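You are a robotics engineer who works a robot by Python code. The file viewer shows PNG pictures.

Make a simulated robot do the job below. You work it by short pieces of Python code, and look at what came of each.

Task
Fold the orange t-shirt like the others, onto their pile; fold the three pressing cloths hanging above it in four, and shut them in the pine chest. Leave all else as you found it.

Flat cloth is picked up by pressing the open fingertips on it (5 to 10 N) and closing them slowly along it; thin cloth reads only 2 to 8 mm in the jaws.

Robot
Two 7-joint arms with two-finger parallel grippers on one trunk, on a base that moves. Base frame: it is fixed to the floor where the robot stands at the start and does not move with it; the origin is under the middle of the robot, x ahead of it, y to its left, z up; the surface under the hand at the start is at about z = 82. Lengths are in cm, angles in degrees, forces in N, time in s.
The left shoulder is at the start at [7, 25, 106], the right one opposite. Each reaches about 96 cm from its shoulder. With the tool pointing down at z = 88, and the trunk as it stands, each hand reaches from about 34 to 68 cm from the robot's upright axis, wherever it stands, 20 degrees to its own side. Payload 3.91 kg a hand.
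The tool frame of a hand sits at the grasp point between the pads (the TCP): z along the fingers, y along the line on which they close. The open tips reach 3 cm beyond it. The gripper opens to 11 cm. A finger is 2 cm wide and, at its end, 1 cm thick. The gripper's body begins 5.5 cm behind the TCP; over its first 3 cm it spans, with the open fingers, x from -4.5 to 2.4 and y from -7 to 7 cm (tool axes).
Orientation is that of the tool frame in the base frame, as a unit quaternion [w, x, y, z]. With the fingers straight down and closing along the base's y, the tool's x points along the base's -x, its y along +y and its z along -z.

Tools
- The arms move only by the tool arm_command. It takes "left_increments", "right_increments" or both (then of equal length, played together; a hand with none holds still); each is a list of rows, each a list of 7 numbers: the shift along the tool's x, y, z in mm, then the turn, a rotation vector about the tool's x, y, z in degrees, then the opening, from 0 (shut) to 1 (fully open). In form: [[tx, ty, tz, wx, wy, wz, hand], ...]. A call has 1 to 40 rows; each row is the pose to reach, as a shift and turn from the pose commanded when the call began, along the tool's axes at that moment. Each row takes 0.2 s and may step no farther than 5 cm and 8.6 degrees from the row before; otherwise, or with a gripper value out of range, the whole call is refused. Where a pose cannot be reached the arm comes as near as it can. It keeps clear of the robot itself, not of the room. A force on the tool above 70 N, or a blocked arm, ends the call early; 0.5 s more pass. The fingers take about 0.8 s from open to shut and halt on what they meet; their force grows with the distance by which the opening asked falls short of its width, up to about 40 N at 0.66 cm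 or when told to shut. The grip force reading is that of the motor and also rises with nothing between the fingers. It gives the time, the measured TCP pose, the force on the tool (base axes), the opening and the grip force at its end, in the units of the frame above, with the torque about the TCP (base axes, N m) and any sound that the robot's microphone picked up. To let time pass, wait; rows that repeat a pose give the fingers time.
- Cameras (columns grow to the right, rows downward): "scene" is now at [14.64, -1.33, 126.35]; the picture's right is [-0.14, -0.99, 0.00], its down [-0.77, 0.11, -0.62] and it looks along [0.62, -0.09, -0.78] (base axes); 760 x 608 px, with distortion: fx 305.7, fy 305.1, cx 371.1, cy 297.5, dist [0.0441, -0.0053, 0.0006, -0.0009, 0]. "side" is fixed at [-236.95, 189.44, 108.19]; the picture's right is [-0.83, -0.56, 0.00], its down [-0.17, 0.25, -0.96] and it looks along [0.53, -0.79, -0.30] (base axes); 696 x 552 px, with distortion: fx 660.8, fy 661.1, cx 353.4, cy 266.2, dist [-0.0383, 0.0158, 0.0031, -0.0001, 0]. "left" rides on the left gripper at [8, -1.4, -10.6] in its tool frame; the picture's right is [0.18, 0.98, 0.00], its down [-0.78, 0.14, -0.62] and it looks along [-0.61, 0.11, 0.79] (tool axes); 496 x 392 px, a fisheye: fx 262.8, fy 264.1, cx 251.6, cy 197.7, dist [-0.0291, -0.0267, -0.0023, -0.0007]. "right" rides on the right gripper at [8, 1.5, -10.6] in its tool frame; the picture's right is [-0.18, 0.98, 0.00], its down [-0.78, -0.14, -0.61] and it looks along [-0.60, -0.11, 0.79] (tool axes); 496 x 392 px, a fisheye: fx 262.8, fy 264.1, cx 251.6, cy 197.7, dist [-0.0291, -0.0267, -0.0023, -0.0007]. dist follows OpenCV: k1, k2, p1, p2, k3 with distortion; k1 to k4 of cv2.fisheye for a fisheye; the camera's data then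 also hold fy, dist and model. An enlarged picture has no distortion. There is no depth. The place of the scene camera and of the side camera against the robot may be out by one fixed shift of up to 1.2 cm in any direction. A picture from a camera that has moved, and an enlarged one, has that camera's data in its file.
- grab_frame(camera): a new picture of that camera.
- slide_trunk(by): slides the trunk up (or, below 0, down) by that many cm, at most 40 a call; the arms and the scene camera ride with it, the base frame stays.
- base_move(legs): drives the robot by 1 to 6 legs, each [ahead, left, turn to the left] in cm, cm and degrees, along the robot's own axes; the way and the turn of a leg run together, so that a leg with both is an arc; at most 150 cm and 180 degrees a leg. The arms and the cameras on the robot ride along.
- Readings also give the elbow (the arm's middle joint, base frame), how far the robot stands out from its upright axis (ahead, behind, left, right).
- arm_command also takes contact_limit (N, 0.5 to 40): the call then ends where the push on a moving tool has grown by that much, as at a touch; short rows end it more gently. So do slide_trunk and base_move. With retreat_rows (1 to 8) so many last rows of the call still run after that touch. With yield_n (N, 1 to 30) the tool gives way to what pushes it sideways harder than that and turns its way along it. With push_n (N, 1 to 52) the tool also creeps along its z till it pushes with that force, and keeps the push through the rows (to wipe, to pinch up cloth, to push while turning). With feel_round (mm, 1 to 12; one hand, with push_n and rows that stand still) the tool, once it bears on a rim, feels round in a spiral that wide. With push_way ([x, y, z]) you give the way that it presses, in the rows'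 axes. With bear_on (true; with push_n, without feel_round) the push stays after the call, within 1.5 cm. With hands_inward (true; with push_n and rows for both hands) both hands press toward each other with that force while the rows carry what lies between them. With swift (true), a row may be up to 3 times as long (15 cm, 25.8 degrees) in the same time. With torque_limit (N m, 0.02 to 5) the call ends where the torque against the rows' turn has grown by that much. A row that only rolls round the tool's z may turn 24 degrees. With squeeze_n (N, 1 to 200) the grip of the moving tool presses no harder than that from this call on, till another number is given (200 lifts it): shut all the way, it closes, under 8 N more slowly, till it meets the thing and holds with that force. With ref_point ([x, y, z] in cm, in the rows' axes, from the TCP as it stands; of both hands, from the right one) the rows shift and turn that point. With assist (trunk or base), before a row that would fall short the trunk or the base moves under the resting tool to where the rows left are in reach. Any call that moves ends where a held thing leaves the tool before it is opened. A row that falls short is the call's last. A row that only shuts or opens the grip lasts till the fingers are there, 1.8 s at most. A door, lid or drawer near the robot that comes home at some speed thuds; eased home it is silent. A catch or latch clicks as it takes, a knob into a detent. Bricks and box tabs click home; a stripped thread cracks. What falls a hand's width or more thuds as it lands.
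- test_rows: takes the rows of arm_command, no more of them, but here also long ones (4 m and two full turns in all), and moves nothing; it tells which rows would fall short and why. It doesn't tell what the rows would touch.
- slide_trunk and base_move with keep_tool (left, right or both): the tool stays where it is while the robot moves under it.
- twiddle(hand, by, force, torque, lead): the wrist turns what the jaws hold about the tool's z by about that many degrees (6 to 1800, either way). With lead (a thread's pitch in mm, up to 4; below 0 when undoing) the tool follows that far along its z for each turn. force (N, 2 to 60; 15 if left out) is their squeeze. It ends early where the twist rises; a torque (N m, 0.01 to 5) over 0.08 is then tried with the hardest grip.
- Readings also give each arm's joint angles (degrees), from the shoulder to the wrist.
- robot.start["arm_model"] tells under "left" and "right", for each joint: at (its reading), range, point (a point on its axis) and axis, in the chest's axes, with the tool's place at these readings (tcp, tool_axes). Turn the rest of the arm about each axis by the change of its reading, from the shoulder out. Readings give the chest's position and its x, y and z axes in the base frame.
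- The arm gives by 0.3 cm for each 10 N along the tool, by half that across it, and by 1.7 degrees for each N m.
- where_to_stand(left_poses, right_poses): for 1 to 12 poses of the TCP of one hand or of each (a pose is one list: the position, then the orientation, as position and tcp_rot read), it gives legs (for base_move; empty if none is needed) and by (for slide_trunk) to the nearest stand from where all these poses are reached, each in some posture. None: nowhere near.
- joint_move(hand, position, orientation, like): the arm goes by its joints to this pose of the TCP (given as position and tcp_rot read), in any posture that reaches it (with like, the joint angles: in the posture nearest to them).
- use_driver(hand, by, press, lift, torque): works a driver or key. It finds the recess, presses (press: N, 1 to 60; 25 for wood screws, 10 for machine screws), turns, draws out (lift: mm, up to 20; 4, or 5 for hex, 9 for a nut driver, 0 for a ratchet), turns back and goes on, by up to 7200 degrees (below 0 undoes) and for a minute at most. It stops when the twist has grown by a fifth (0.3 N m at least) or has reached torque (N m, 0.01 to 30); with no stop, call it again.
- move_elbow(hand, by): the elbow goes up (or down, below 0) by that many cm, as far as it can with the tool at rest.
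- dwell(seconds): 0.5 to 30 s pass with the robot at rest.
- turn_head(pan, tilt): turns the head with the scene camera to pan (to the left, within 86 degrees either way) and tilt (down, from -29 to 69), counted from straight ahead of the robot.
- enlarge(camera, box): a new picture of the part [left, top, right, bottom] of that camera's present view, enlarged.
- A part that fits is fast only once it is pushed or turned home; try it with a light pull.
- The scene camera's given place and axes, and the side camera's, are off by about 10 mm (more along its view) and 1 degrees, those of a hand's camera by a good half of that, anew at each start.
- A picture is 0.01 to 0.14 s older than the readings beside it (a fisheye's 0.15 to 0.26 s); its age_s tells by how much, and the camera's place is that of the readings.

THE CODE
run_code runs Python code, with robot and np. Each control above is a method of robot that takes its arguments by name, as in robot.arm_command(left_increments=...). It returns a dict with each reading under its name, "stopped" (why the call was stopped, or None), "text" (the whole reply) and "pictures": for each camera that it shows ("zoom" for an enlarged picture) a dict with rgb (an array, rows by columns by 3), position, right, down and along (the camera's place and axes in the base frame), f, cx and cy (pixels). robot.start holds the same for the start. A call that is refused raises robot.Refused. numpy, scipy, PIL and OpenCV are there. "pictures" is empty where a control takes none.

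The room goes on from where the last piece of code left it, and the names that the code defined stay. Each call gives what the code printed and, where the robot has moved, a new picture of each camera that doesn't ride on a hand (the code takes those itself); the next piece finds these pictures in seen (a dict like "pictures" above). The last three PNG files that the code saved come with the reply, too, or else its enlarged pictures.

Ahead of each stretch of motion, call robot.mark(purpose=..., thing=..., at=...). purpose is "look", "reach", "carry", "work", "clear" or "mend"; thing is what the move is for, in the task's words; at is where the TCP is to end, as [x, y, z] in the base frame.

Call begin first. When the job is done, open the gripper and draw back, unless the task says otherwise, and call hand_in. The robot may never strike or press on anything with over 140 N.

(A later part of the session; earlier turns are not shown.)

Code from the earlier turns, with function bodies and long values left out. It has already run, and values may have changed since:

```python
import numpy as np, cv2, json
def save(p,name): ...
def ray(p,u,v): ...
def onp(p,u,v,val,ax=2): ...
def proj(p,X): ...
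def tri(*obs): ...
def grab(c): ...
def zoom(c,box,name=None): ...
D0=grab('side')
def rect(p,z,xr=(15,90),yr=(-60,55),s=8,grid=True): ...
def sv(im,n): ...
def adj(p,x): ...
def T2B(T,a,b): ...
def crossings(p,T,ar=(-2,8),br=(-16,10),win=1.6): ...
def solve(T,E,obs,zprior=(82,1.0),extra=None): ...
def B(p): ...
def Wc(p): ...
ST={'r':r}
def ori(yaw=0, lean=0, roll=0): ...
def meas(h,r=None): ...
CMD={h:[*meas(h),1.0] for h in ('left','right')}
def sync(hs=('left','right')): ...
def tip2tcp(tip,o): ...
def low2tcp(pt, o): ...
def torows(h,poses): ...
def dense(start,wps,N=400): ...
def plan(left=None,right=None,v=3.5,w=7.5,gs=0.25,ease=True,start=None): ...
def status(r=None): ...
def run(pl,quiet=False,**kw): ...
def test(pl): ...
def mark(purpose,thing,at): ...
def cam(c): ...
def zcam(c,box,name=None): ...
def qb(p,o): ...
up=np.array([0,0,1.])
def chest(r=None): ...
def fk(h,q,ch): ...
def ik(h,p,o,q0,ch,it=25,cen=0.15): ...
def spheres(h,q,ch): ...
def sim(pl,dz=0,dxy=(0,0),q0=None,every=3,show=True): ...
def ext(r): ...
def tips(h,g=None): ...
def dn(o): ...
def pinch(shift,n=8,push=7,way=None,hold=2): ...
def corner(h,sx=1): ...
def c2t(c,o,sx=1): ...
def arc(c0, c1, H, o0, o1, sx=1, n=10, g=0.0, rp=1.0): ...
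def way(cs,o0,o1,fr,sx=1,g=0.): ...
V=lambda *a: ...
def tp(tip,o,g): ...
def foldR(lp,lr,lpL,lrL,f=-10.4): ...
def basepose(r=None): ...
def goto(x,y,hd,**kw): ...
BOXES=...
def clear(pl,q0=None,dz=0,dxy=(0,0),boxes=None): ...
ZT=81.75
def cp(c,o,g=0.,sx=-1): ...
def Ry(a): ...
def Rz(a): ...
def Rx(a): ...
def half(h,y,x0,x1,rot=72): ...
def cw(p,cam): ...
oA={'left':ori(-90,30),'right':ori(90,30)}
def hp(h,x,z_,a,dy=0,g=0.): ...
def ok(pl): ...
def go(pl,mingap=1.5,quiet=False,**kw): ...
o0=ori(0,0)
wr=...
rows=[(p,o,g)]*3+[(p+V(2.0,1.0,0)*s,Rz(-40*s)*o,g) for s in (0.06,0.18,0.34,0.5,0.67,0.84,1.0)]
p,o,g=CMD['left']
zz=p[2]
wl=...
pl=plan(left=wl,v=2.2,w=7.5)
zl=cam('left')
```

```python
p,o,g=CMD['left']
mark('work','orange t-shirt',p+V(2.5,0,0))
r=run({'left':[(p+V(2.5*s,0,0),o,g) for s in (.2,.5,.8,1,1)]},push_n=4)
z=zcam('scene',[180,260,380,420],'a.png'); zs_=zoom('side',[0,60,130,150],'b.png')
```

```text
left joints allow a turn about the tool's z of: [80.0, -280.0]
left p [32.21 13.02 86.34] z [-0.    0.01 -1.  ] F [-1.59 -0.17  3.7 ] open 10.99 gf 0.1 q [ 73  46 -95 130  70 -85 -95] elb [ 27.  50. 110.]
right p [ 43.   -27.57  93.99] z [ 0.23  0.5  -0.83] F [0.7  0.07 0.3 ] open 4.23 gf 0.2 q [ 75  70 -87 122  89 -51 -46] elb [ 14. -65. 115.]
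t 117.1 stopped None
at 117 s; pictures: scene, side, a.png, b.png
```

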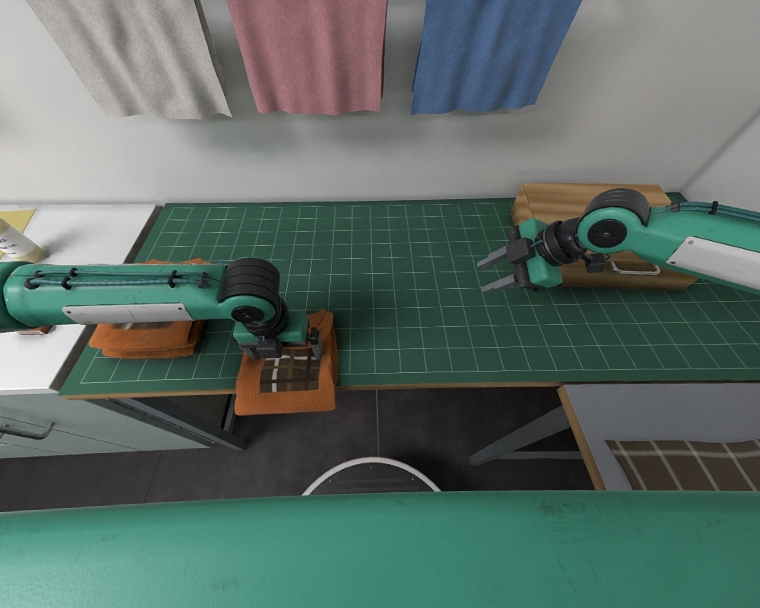

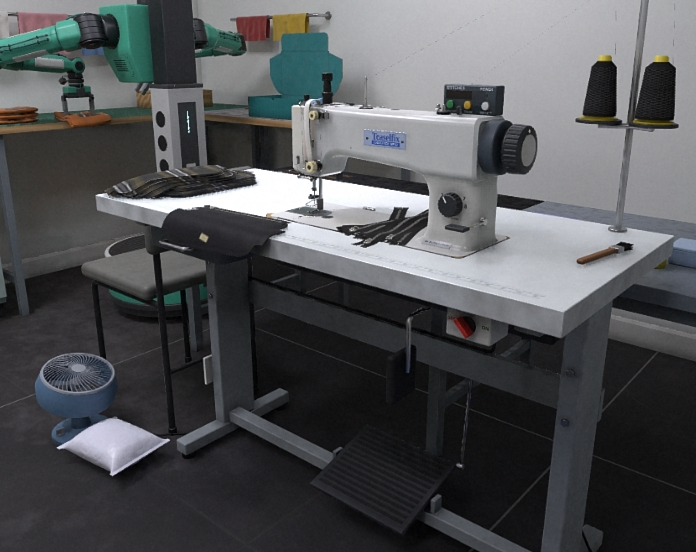

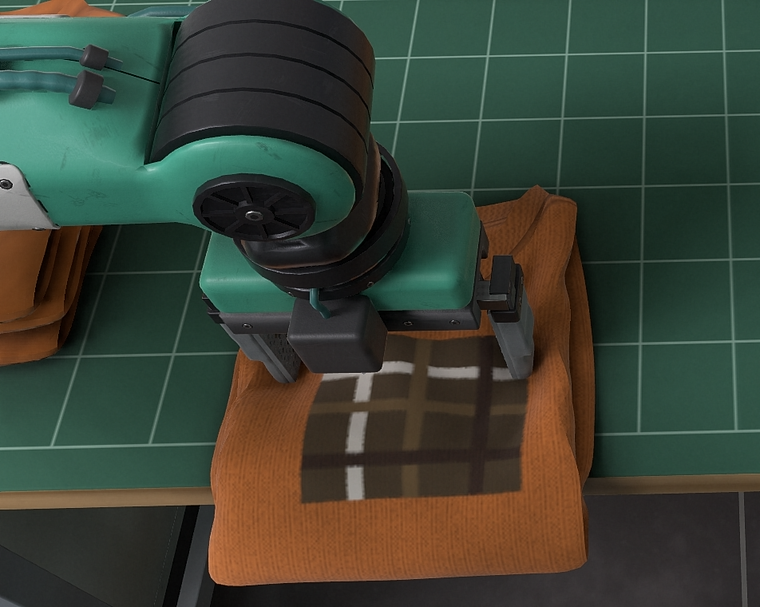

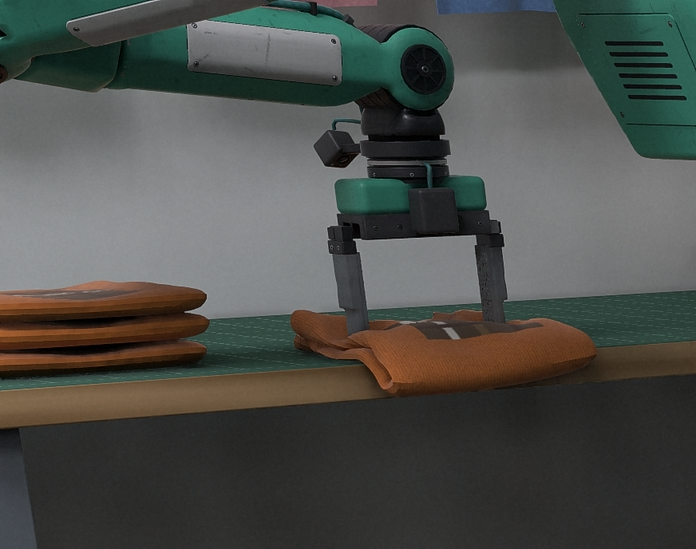

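```python
D=dict(D0)
for k in ('position','right','down','along'): D[k]=Wc(D[k])
print('stool feet',onp(D,104,372,0),onp(D,173,433,0),onp(D,188,365,0),'table foot',onp(D,182,452,0),onp(D,285,398,0),'fan',onp(D,75,440,0),'table top corner',onp(D,96,195,75),onp(D,250,165,75))
print('fold',onp(z,215,582,80.8),onp(z,585,568,82.3),'edge',onp(z,650,478,ZT),onp(z,100,490,ZT))
def oC(h,a,l=25): return Ry(-a)*ori(-90 if h=='left' else 90,l)
def both(x,yc,z_,a,g,half=5.6,l=25): return {h:tp([x,yc+s*half,z_],oC(h,a,l),g) for h,s in (('left',1),('right',-1))}
def path2(L): return {h:[w[h] for w in L] for h in ('left','right')}
L=[both(18,13,82.3,88,.7),both(23.8,13,82.3,88,.7),both(26,13,88,80,0),both(36,13,104,60,0),both(47,28,108,55,0),both(49,40.4,108,55,0),both(43,40.4,98,60,0),both(35,40.4,89,66,0),both(29,40.4,89,66,.3)]
P=path2(L[1:]); pl=plan(**P,start=L[0])
for b in [(-20,26),(-23,24)]:
    print(b); q0={'left':[40,50,-95,135,-30,-62,5],'right':[40,50,-95,135,-30,-62,5]}
    q=sim(pl,dxy=(b[0]+8,b[1]+3),q0=q0,every=5); clear(pl,q0=q0,dxy=(b[0]+8,b[1]+3),boxes={**BOXES,'table':(V(25,-90,77),V(80,90,81.8)),'side':(V(-100,-90,77),V(25,-38,82))})
```

```text
stool feet [-44.95  55.08   0.  ] [-99.32  63.41   0.  ] [-63.71  31.54   0.  ] table foot [-109.98   67.85    0.  ] [-109.63   25.84    0.  ] fan [-80.11  84.97   0.  ] table top corner [-93.95  76.59  75.  ] [-85.79  15.88  75.  ]
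fold [21.11 21.22 80.8 ] [20.94  3.15 82.3 ] edge [25.38  0.15 81.75] [25.44 27.55 81.75]
(-20, 26)
0 err 0.0 gap 9.5 tab -7.1 xhi -0 [ 23  23 -95 116 -66 -70  -1] [ 21  64 -93 128 -83 -60  30]
5 err 0.0 gap 9.5 tab -3.2 xhi 4 [ 29  22 -81 125 -37 -69 -16] [ 32  69 -83 137 -47 -47  15]
10 err 0.0 gap 9.5 tab 3.4 xhi 31 [ 47  14 -60 126   6 -85 -30] [ 66  69 -76 139  25 -47 -14]
15 err 0.0 gap 9.5 tab 9.9 xhi 43 [ 55  27 -47 118  32 -76 -39] [ 78  44 -75 119  40 -58 -20]
20 err 0.0 gap 9.5 tab 13.4 xhi 47 [ 52  47 -38 114  53 -63 -53] [ 81  19 -77 102  36 -65 -16]
25 err 0.0 gap 9.5 tab 7.7 xhi 28 [ 24  53 -37 126  27 -44 -44] [ 64  21 -86 113   5 -67  -4]
30 err 0.0 gap 9.5 tab 3.9 xhi 14 [ -5  56 -28 137   2 -36 -35] [ 49  20 -91 123 -17 -78  -3]
{'err': 0.0, 'gap': 9.5, 'table': -7.1, 'xmax': 46.6}
{('left', 'table'): (0.8, 'row', 2, 'sph', 20), ('left', 'pile'): (1.1, 'row', 28, 'sph', 20), ('right', 'table'): (0.8, 'row', 2, 'sph', 20), ('right', 'pile'): (1.1, 'row', 28, 'sph', 20)}
(-23, 24)
0 err 0.0 gap 9.5 tab -7.1 xhi -0 [ 26  26 -93 117 -64 -68   1] [ 24  61 -92 126 -78 -58  27]
5 err 0.0 gap 9.5 tab -0.8 xhi 3 [ 34  25 -81 124 -34 -67 -13] [ 36  64 -83 134 -41 -47  12]
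10 err 0.0 gap 9.5 tab 7.4 xhi 31 [ 53  20 -63 124  11 -79 -25] [ 69  64 -78 134  25 -48 -14]
15 err 0.0 gap 9.5 tab 13.9 xhi 43 [ 61  32 -53 113  37 -68 -37] [ 80  40 -77 113  41 -57 -21]
20 err 0.0 gap 9.5 tab 17.2 xhi 47 [ 59  51 -47 108  58 -56 -54] [ 82  16 -79  95  37 -62 -17]
25 err 0.0 gap 9.5 tab 9.8 xhi 28 [ 33  58 -46 120  30 -38 -40] [ 65  18 -86 107   6 -64  -4]
30 err 0.0 gap 9.5 tab 3.9 xhi 12 [  3  62 -34 133   2 -33 -27] [ 51  18 -90 118 -14 -75  -2]
{'err': 0.0, 'gap': 9.5, 'table': -7.1, 'xmax': 46.6}
{('left', 'table'): (0.8, 'row', 2, 'sph', 20), ('left', 'pile'): (1.1, 'row', 28, 'sph', 20), ('right', 'table'): (0.8, 'row', 2, 'sph', 20), ('right', 'pile'): (1.1, 'row', 28, 'sph', 20)}
at 117 s; pictures: none, as the robot has not moved
```

```python
p,o,g=CMD['left']
pl=plan(left=[(p+V(0,0,4),o,1.),(V(36,10,95),ori(-135,8),.8),(V(41,5,96),Ry(-25)*ori(-90,20),.7)])
mark('clear','orange t-shirt',pl['left'][-1][0])
go(pl,quiet=True)
mark('reach','orange t-shirt',[21,19,82.4])
goto(-20,25,0); status()
z=zcam('scene',[250,200,490,392],'a.png'); zs_=zoom('side',[0,60,130,150],'b.png')
```

```text
{'err': 0.0, 'gap': 28.3, 'table': 10.3, 'xmax': 45.3}
left joints allow a turn about the tool's z of: [210.0, -220.0]
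trunk travel left (down, up): [-61.9, 32.1]
robot x, y, heading: [-17.18, 27.04, -6.1]
chest position: [-16.71, 26.78, 118.34]
head pan, tilt: [-0.1, 54.9]
base W [-19.94  25.08  -0.04]
left p [28.95 32.95 95.96] z [ 0.4  -0.34 -0.85] F [ 0.18 -0.78  0.1 ] open 7.6 gf 0.1 q [ 70  44 -79 131  54 -74  -8] elb [ 16.  76. 108.]
right p [30.95  0.31 93.96] z [ 0.23  0.5  -0.83] F [0.7  0.07 0.2 ] open 4.23 gf 0.0 q [ 75  70 -87 122  90 -51 -46] elb [  2. -37. 114.]
t 123.8 stopped None
at 124 s; pictures: scene, side, a.png, b.png
```

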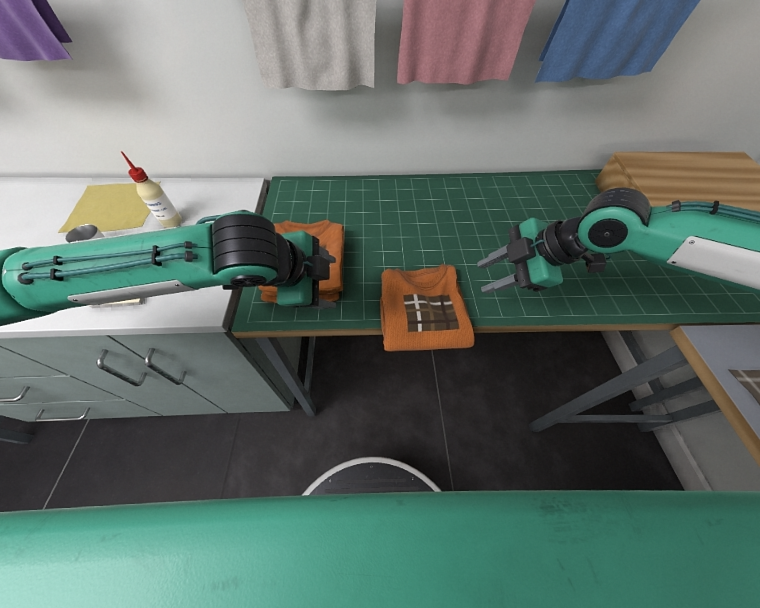

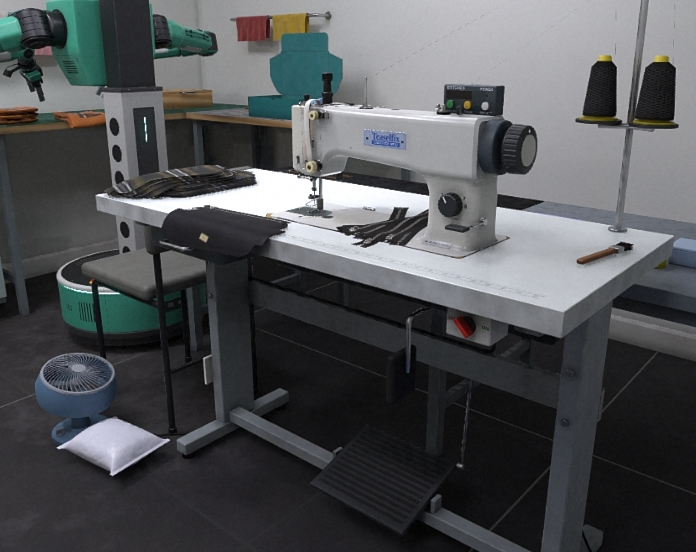

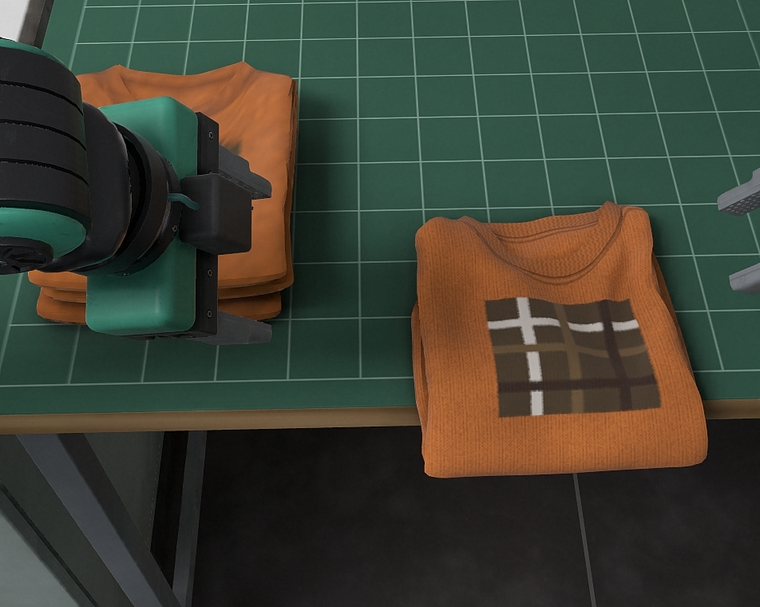

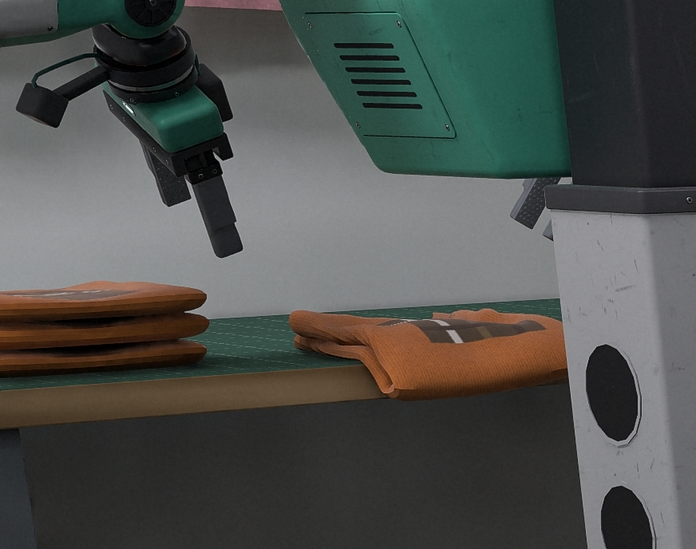

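```python
print('fold',onp(z,425,472,80.8),onp(z,707,458,82.3),'edge',onp(z,350,411,ZT),onp(z,740,400,ZT))
BOXES['table']=(V(25.1,-90,77),V(80,90,81.8)); BOXES['side']=(V(-100,-90,77),V(25,-38,82)); BOXES['shirt']=(V(21,3,79),V(44,22,85.5))
YC=12.3
L=[{'left':tp([27,27,92],oC('left',52,22),.75),'right':tp([26,3,91.5],oC('right',45,28),.6)},
   {'left':tp([20,21.5,87.5],oC('left',75),.8),'right':tp([19.5,5,87.5],oC('right',72),.8)},
   both(19.3,YC,82.0,88,.8)]
pl=plan(**path2(L)); clear(pl); q=sim(pl,every=4); test(pl)
```

```text
fold [21.08 21.56 80.8 ] [20.93  3.48 82.3 ] edge [25.2  26.43 81.75] [25.4   0.15 81.75]
{('left', 'pile'): (6.6, 'row', 2, 'sph', 20), ('left', 'shirt'): (1.4, 'row', 9, 'sph', 20), ('left', 'table'): (5.7, 'row', 11, 'sph', 20), ('right', 'shirt'): (0.9, 'row', 7, 'sph', 20), ('right', 'table'): (5.7, 'row', 11, 'sph', 20)}
0 err 0.0 gap 28.0 tab 14.1 xhi 33 [ 70  43 -81 131  51 -73  -6] [ 72  71 -85 123  86 -50 -45]
4 err 0.0 gap 22.4 tab 9.8 xhi 23 [ 61  36 -91 138   8 -80   2] [ 57  80 -84 141  29 -36 -16]
8 err 0.0 gap 14.4 tab 0.1 xhi 6 [  39   27 -102  132  -43  -82   -2] [ 24  74 -87 142 -56 -50  19]
11 err 0.0 gap 9.5 tab -7.4 xhi 3 [  29   23 -100  116  -64  -75    2] [ 16  63 -86 127 -83 -57  29]
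{'err': 3.3, 'gap': 9.5, 'table': -7.4, 'xmax': 32.5}
12 right hand would fall short: row 6, 7, 8, 9 (row 6: joint 4 at its end (1 is at the shoulder); short by 0.9 cm and 3.0 degrees; another posture of the arm reaches the last pose; with assist the robot looks for a place from which the rows are in reach)
at 124 s; pictures: scene, side
```

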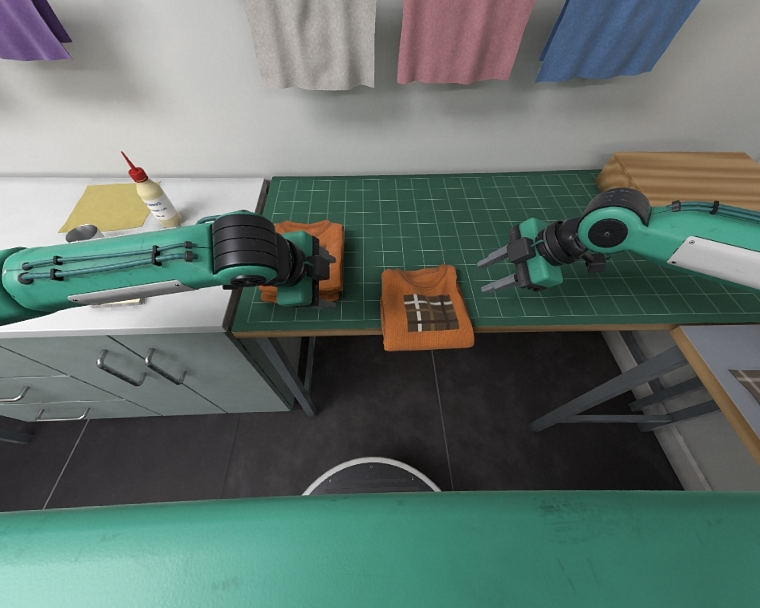

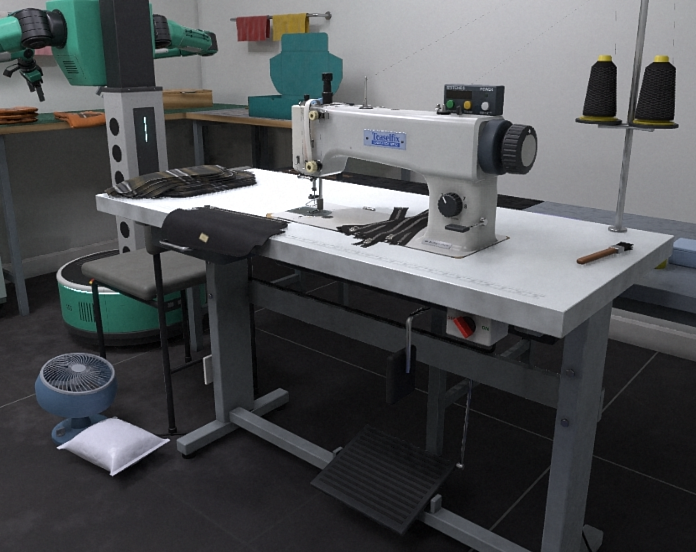

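```python
L=[{'left':tp([27,28,92],oC('left',55,24),.75),'right':tp([27,-4,91],oC('right',60,32),.6)},
   {'left':tp([19.5,23,87],oC('left',80),.8),'right':tp([19,-1,86.3],oC('right',82,30),.8)},
   both(19.0,YC,82.0,88,.8)]
pl=plan(**path2(L)); clear(pl)
mark('reach','orange t-shirt',both(23.8,YC,82.3,88,.8)['left'][0])
go(pl)
zl=cam('left'); zr=cam('right'); sv(np.concatenate([zl['rgb'],zr['rgb']],1),'l.png')
z=zcam('scene',[330,250,530,410],'a.png'); zs_=zoom('side',[20,70,150,160],'b.png')
```

```text
{('left', 'pile'): (6.5, 'row', 3, 'sph', 20), ('left', 'shirt'): (1.6, 'row', 11, 'sph', 20), ('left', 'table'): (6.0, 'row', 14, 'sph', 20), ('right', 'shirt'): (1.9, 'row', 14, 'sph', 20), ('right', 'table'): (6.0, 'row', 14, 'sph', 20)}
{'err': 0.0, 'gap': 9.5, 'table': -7.4, 'xmax': 32.7}
left joints allow a turn about the tool's z of: [210.0, -180.0]
right joints allow a turn about the tool's z of: [140.0, -200.0]
left p [16.35 19.17 82.12] z [ 0.91 -0.42 -0.03] F [-0.41 -0.85  0.2 ] open 8.79 gf 0.1 q [  38   21 -110  117  -60  -84    6] elb [10. 62. 88.]
right p [16.24  5.4  82.13] z [ 0.9   0.43 -0.03] F [ 0.93 -0.2  -0.5 ] open 8.73 gf 0.0 q [  33   63 -107  128  -81  -66   30] elb [ -2. -35. 101.]
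t 128.0 stopped None
at 128 s; pictures: scene, side, l.png, a.png, b.png
```

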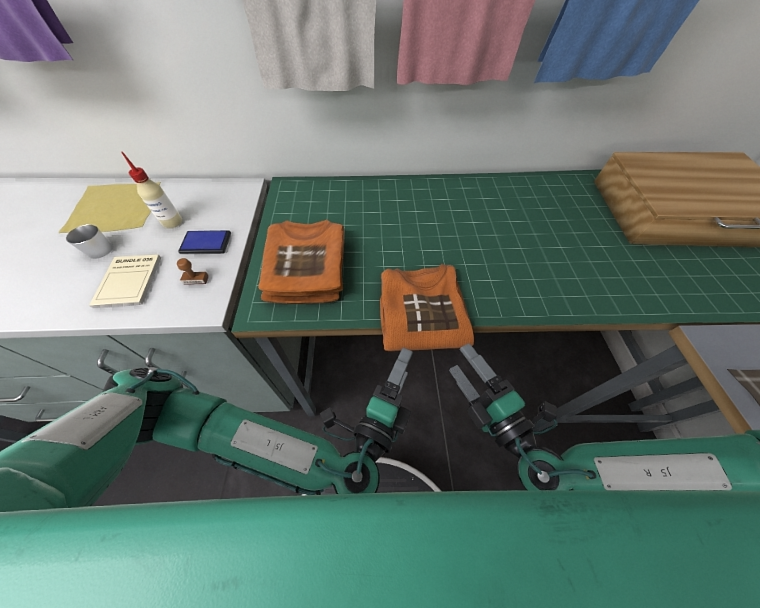

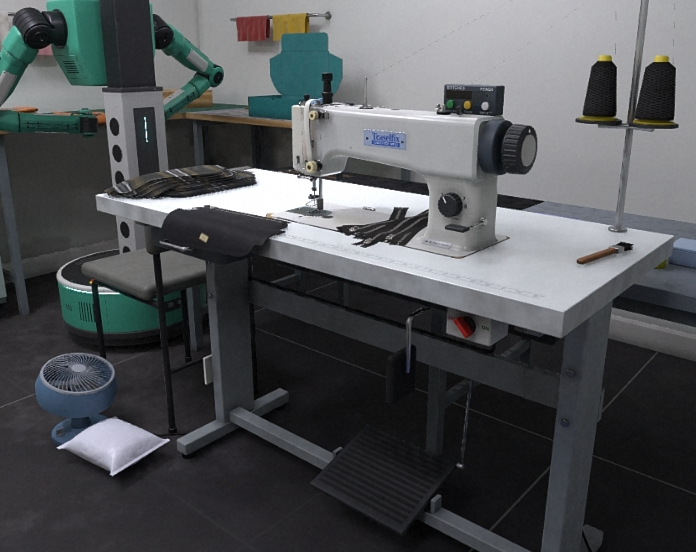

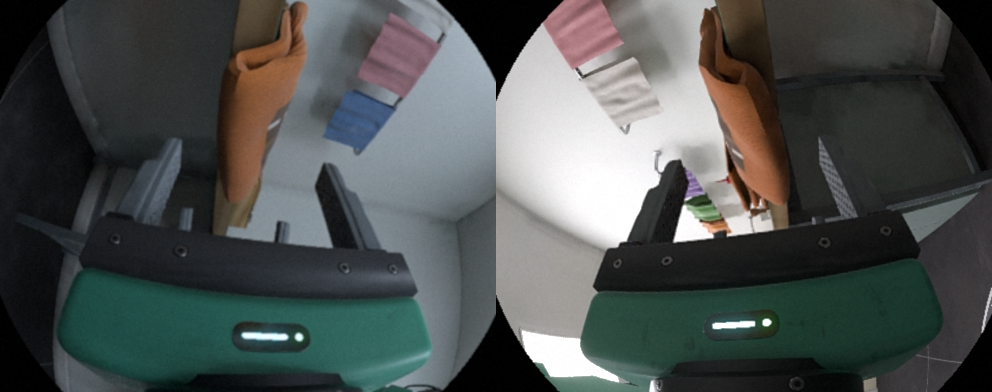

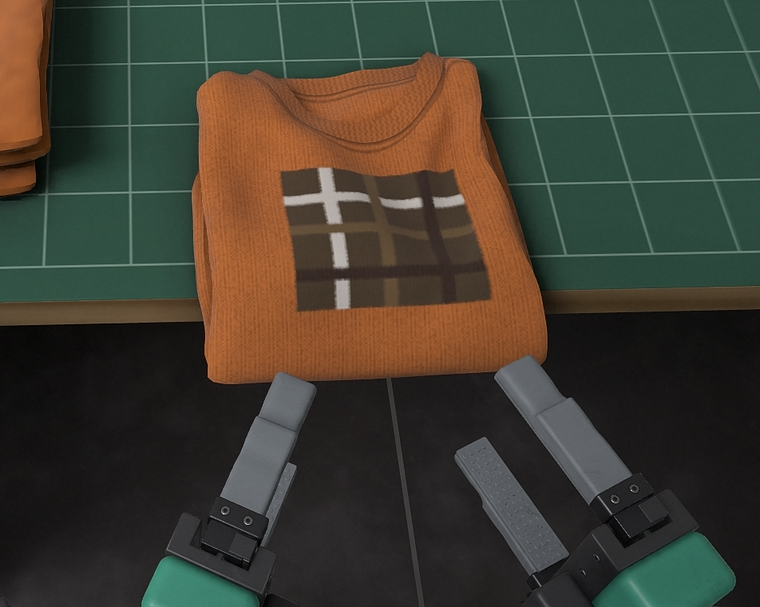

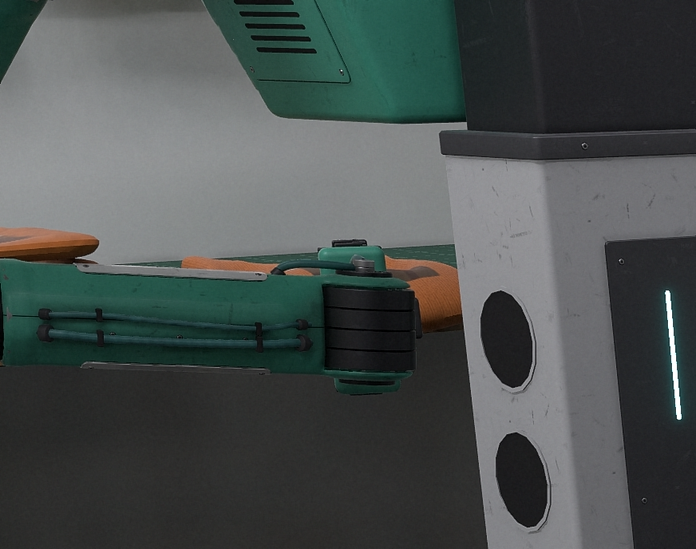

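```python
print(onp(z,297,377,87.3),onp(z,514,363,87.3))
pl=plan(**path2([both(23.8,YC,82.2,88,.8)]),v=1.6,ease=False)
go(pl,quiet=True,contact_limit=6)
if not ST['r']['stopped']:
    pl=plan(**path2([both(23.9,YC,82.6,88,0)]),gs=0.12,ease=False)
    for h in pl: pl[h]+=pl[h][-1:]
    run(pl)
zl=cam('left'); zr=cam('right'); sv(np.concatenate([zl['rgb'],zr['rgb']],1),'l.png')
z=zcam('scene',[330,250,530,410],'a.png')
```

```text
[17.95 17.61 87.3 ] [18.43  6.97 87.3 ]
{'err': 0.0, 'gap': 9.5, 'table': -7.3, 'xmax': 3.5}
left joints allow a turn about the tool's z of: [210.0, -270.0]
right joints allow a turn about the tool's z of: [140.0, -210.0]
left joints allow a turn about the tool's z of: [210.0, -270.0]
right joints allow a turn about the tool's z of: [140.0, -200.0]
left p [21.21 19.22 82.69] z [ 0.91 -0.42 -0.03] F [-0.38 -1.15  0.1 ] open 0.75 gf 25.4 q [  42   21 -108  115  -56  -80    8] elb [12. 63. 90.]
right p [21.14  5.47 82.66] z [ 0.91  0.42 -0.03] F [ 0.81 -0.01 -0.4 ] open 0.75 gf 27.2 q [  38   62 -104  126  -76  -62   31] elb [ -1. -34. 102.]
t 142.7 stopped None
at 143 s; pictures: scene, side, l.png, a.png
```

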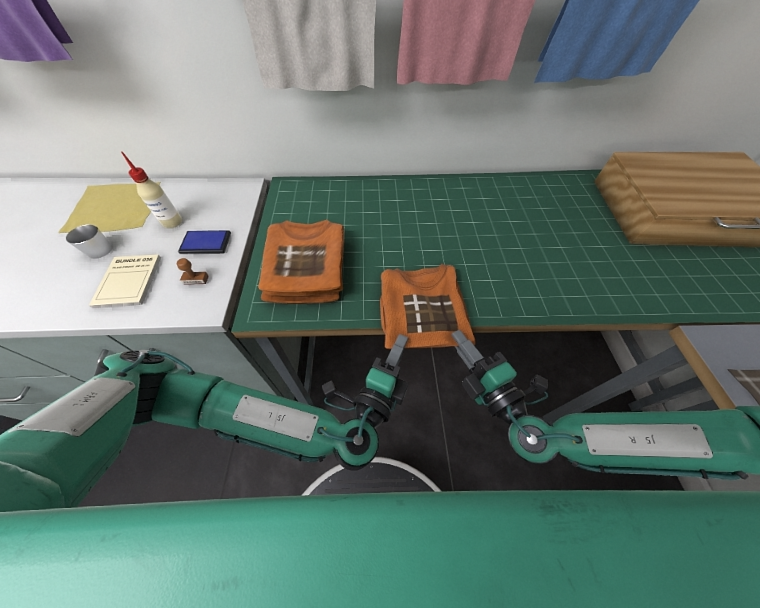

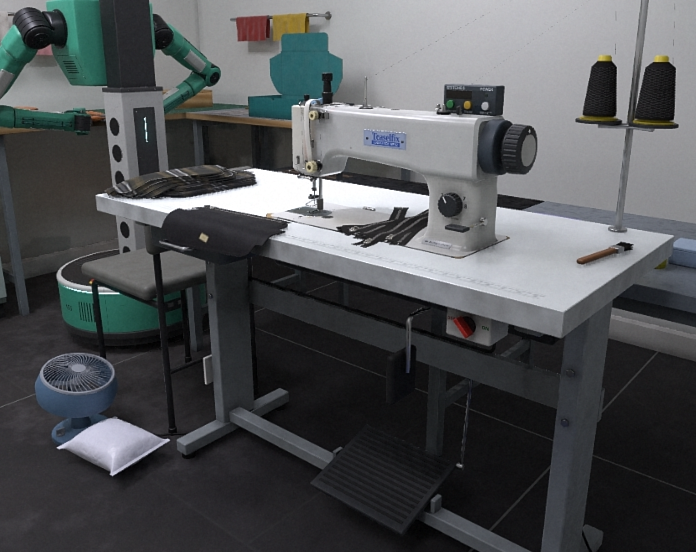

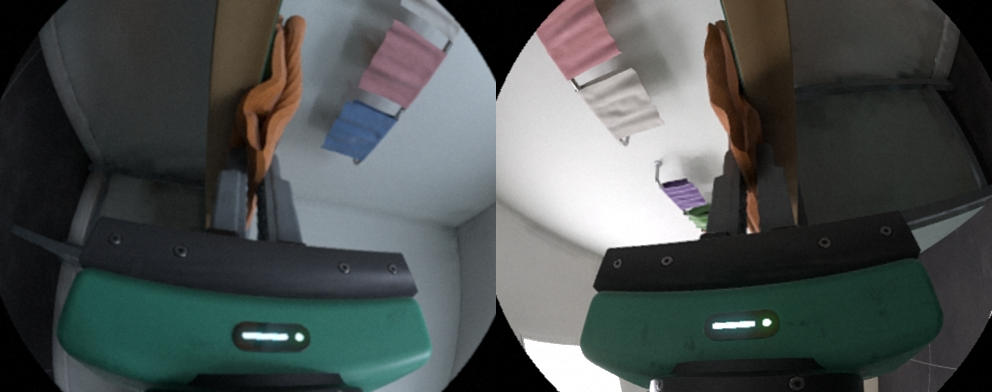

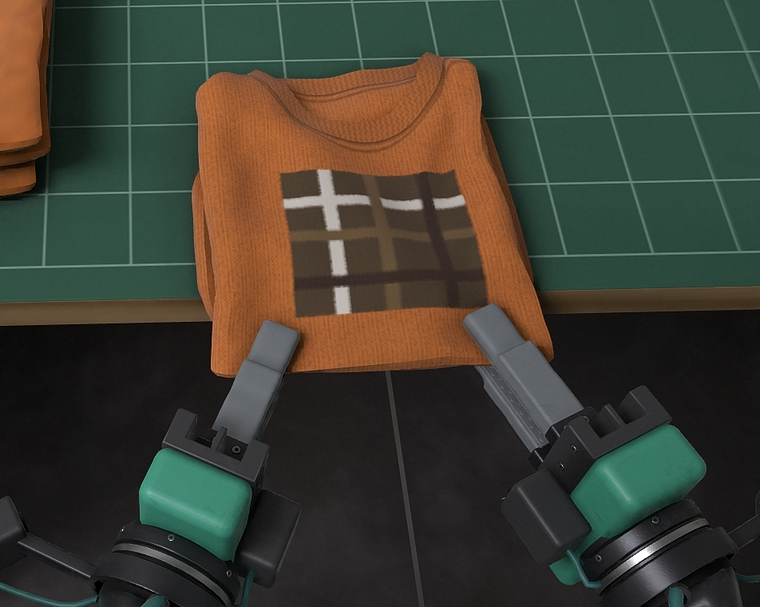

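```python
YP=40.3
L=[both(25.5,YC,88,80,0),both(31,YC+0.5,97,68,0),both(38,YC+3,106,60,0),both(44,27,109.5,58,0),both(47,YP,108.5,58,0)]
pl=plan(**path2(L),v=2.8,w=6); clear(pl)
mark('carry','orange t-shirt',both(34.5,YP,88.5,66,0)['left'][0])
go(pl)
zl=cam('left'); zr=cam('right'); sv(np.concatenate([zl['rgb'],zr['rgb']],1),'l.png')
z=zcam('scene',[160,100,410,300],'a.png'); zs_=zoom('side',[0,20,150,150],'b.png')
```

```text
{('left', 'table'): (1.5, 'row', 0, 'sph', 20), ('left', 'shirt'): (-1.5, 'row', 0, 'sph', 20), ('right', 'table'): (1.5, 'row', 0, 'sph', 20), ('right', 'shirt'): (-1.5, 'row', 0, 'sph', 20)}
{'err': 0.0, 'gap': 9.5, 'table': -5.6, 'xmax': 44.1}
left joints allow a turn about the tool's z of: [190.0, -280.0]
right joints allow a turn about the tool's z of: [220.0, -240.0]
left p [ 44.73  47.21 109.93] z [ 0.77 -0.42 -0.48] F [-0.29 -1.04 -0.3 ] open 0.72 gf 24.2 q [ 70  60 -64 119  53 -48 -39] elb [  7.  84. 112.]
right p [ 44.67  33.45 109.96] z [ 0.77  0.42 -0.48] F [ 0.5   0.05 -0.5 ] open 0.72 gf 26.8 q [ 92  20 -91 106  34 -62  -1] elb [ 25. -12. 120.]
t 149.2 stopped None
at 150 s; pictures: scene, side, l.png, a.png, b.png
```

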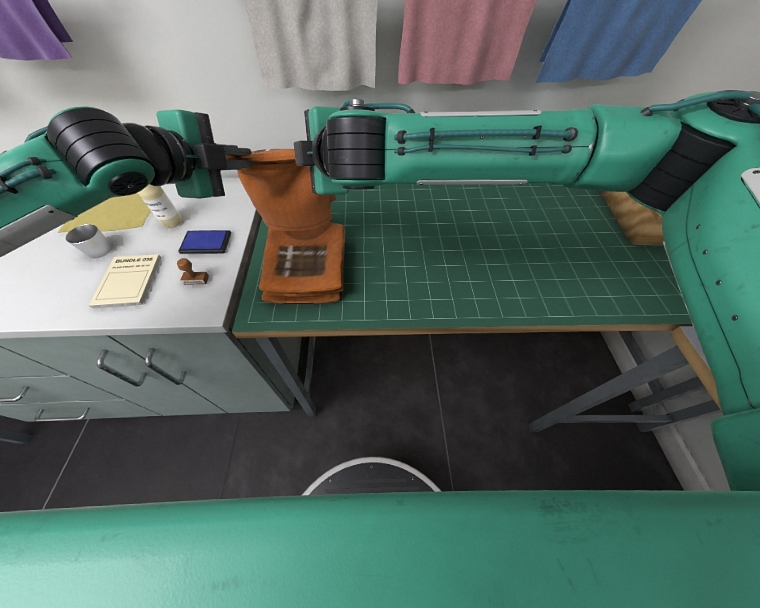

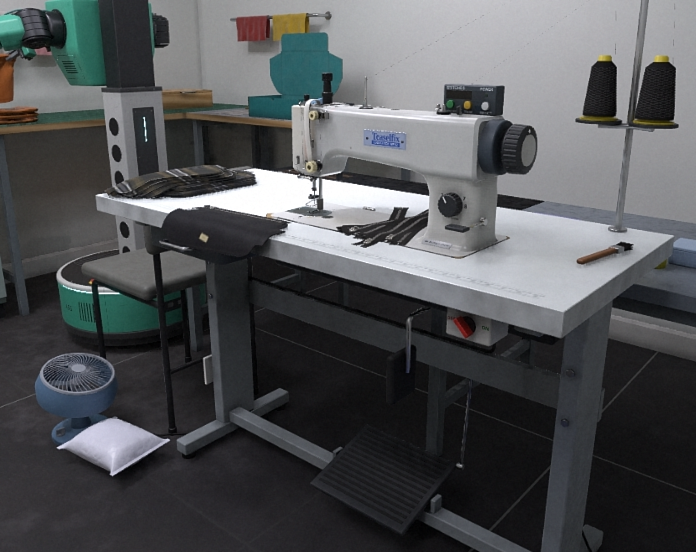

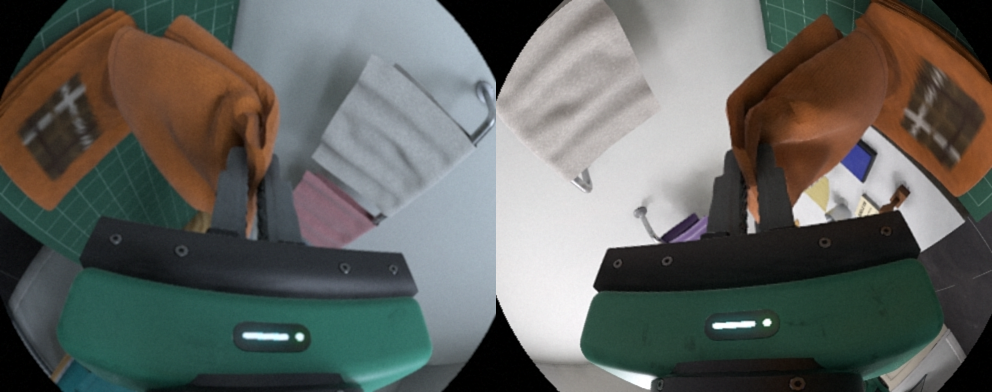

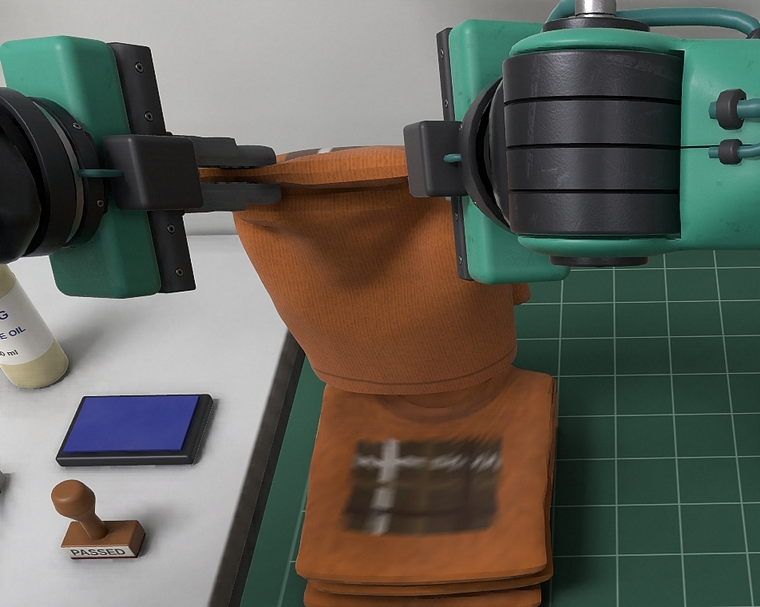

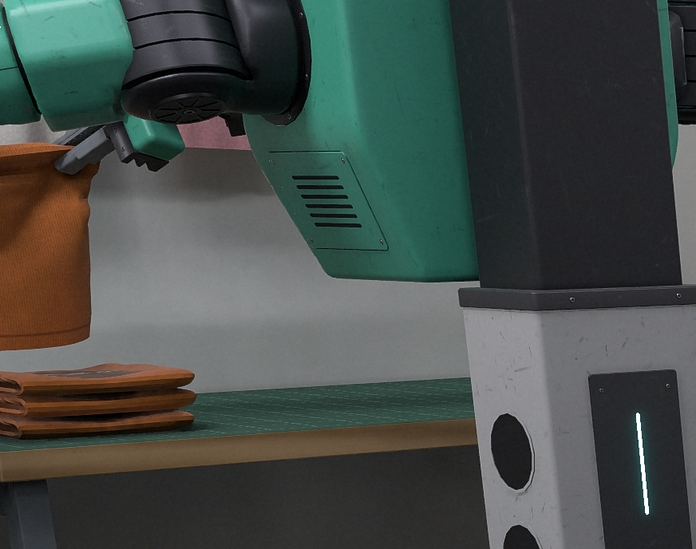

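```python
print(tri((z,410,395),(zl,108,80)),onp(z,410,395,89.5))
print('pile',onp(z,297,572,86.5),onp(z,548,580,86.5),onp(z,557,378,86.5))
del BOXES['shirt']
L=[both(51,YP,107.5,58,0),both(50.3,YP,105.6,58,0),both(45.5,YP,103,58,0),both(40.5,YP,98.5,60,0),both(37,YP,93,64,0),both(35.2,YP,89.0,68,0)]
pl=plan(**path2(L),v=2.0,w=6); clear(pl)
go(pl)
zl=cam('left'); zr=cam('right'); sv(np.concatenate([zl['rgb'],zr['rgb']],1),'l.png')
z=zcam('scene',[210,180,410,340],'a.png'); zs_=zoom('side',[0,60,116,150],'b.png')
```

```text
(array([48.37, 41.49, 88.29]), [0.17, 0.17]) [47.31 41.06 89.5 ]
pile [33.15 47.86 86.5 ] [32.05 30.42 86.5 ] [52.19 30.34 86.5 ]
{('left', 'pile'): (1.0, 'row', 16, 'sph', 20), ('left', 'table'): (3.5, 'row', 16, 'sph', 17), ('right', 'pile'): (1.0, 'row', 16, 'sph', 20), ('right', 'table'): (3.5, 'row', 16, 'sph', 16)}
{'err': 0.0, 'gap': 9.5, 'table': 3.5, 'xmax': 48.1}
left joints allow a turn about the tool's z of: [210.0, -290.0]
right joints allow a turn about the tool's z of: [220.0, -240.0]
left p [32.61 47.2  90.15] z [ 0.84 -0.42 -0.33] F [-1.5   0.85  4.7 ] open 0.72 gf 23.3 q [ 26  65 -58 129 -12 -34  -7] elb [ -4.  86. 102.]
right p [32.65 33.44 90.03] z [ 0.84  0.42 -0.34] F [ 0.52 -0.15 -0.1 ] open 0.72 gf 26.1 q [  69   18 -106  116  -10  -74   15] elb [ 23. -10. 104.]
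t 154.0 stopped None
at 154 s; pictures: scene, side, l.png, a.png, b.png
```

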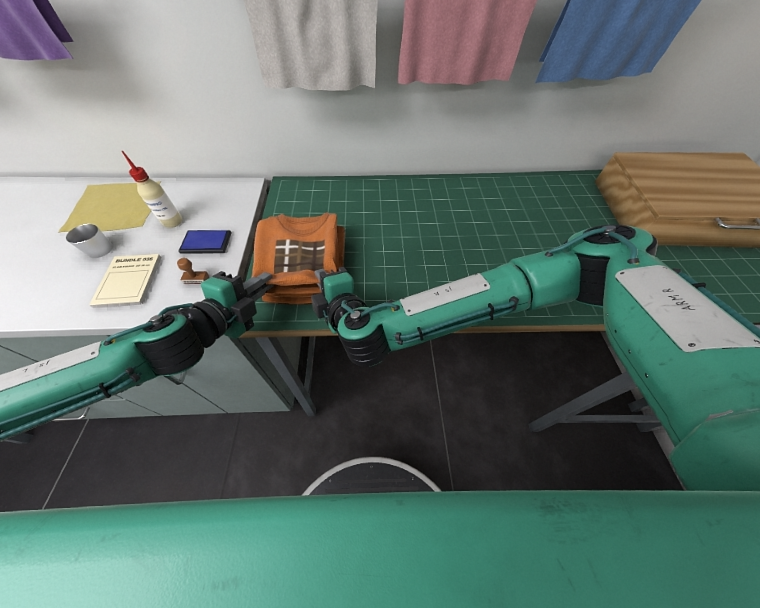

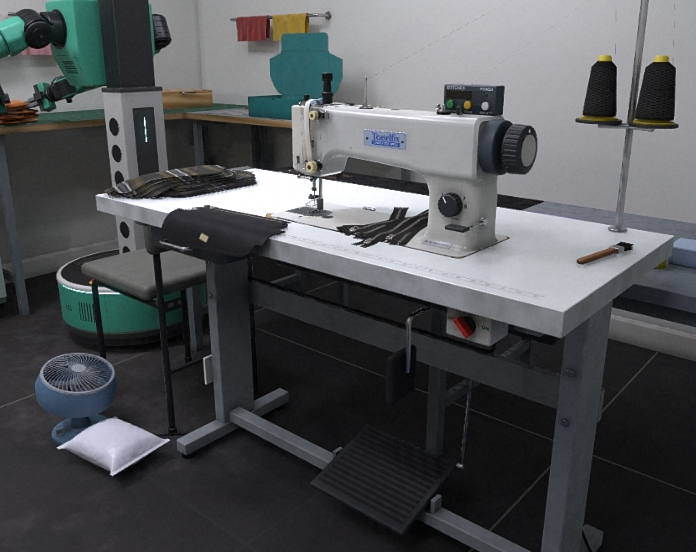

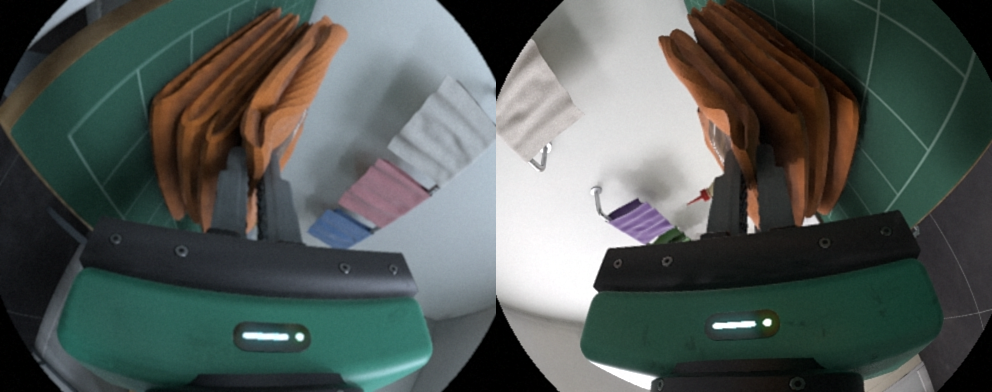

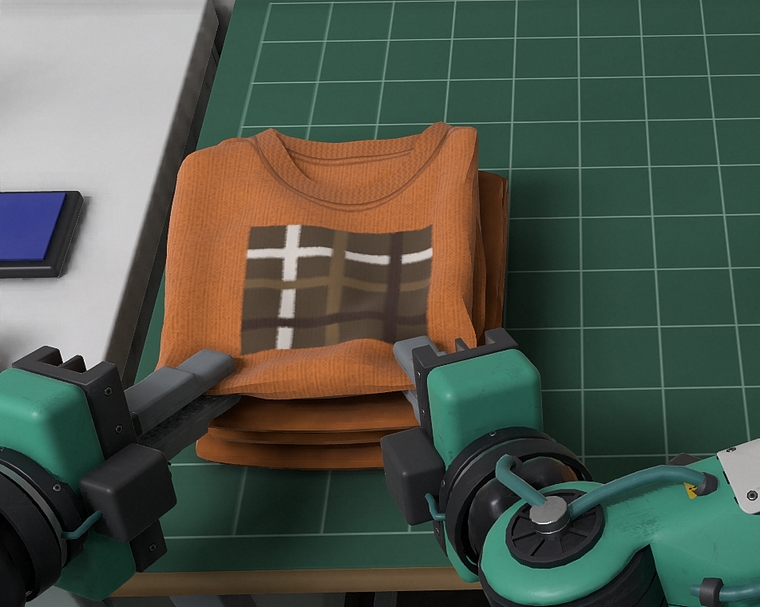

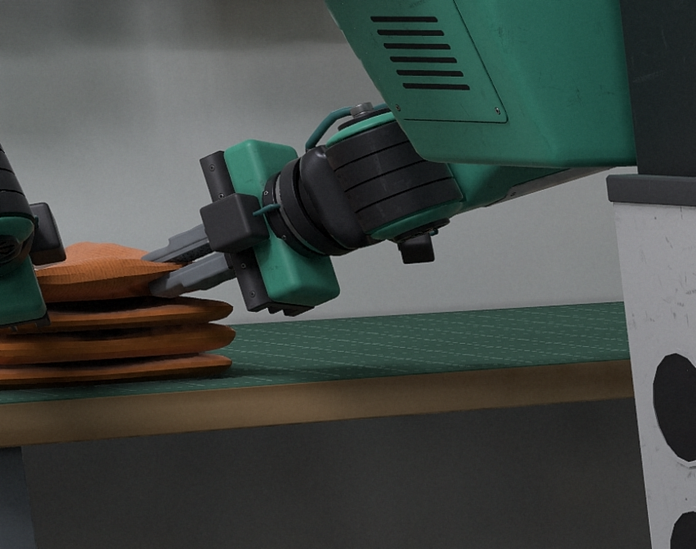

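```python
L=[both(34.9,YP-0.7,89.5,68,0)]
run(plan(**path2(L),v=0.6,ease=False),quiet=True)
L=[both(34.8,YP-0.7,90.2,68,.2),both(30.5,YP-0.7,90.2,68,.2,half=7.2),both(28.5,YP-0.7,92,62,.3,half=9)]
pl=plan(**path2(L),v=1.5,gs=0.07,ease=False)
mark('clear','orange t-shirt',L[-1]['left'][0])
go(pl)
zl=cam('left'); zr=cam('right'); sv(np.concatenate([zl['rgb'],zr['rgb']],1),'l.png')
z=zcam('scene',[210,180,410,340],'a.png'); zs_=zoom('side',[0,60,116,150],'b.png')
```

```text
left joints allow a turn about the tool's z of: [210.0, -290.0]
right joints allow a turn about the tool's z of: [220.0, -240.0]
{'err': 0.0, 'gap': 9.5, 'table': 4.3, 'xmax': 28.4}
left joints allow a turn about the tool's z of: [180.0, -290.0]
right joints allow a turn about the tool's z of: [230.0, -250.0]
left p [26.05 49.86 93.28] z [ 0.8  -0.42 -0.43] F [-0.33 -0.64  0.2 ] open 3.25 gf 0.1 q [ 23  78 -57 141  -5 -35  -4] elb [ -8.  89. 110.]
right p [26.06 29.36 93.33] z [ 0.8   0.42 -0.43] F [ 0.5   0.05 -0.3 ] open 3.33 gf 0.0 q [  71   23 -105  131   -4  -82   14] elb [ 22. -14. 105.]
t 157.4 stopped None
at 157 s; pictures: scene, side, l.png, a.png, b.png
```

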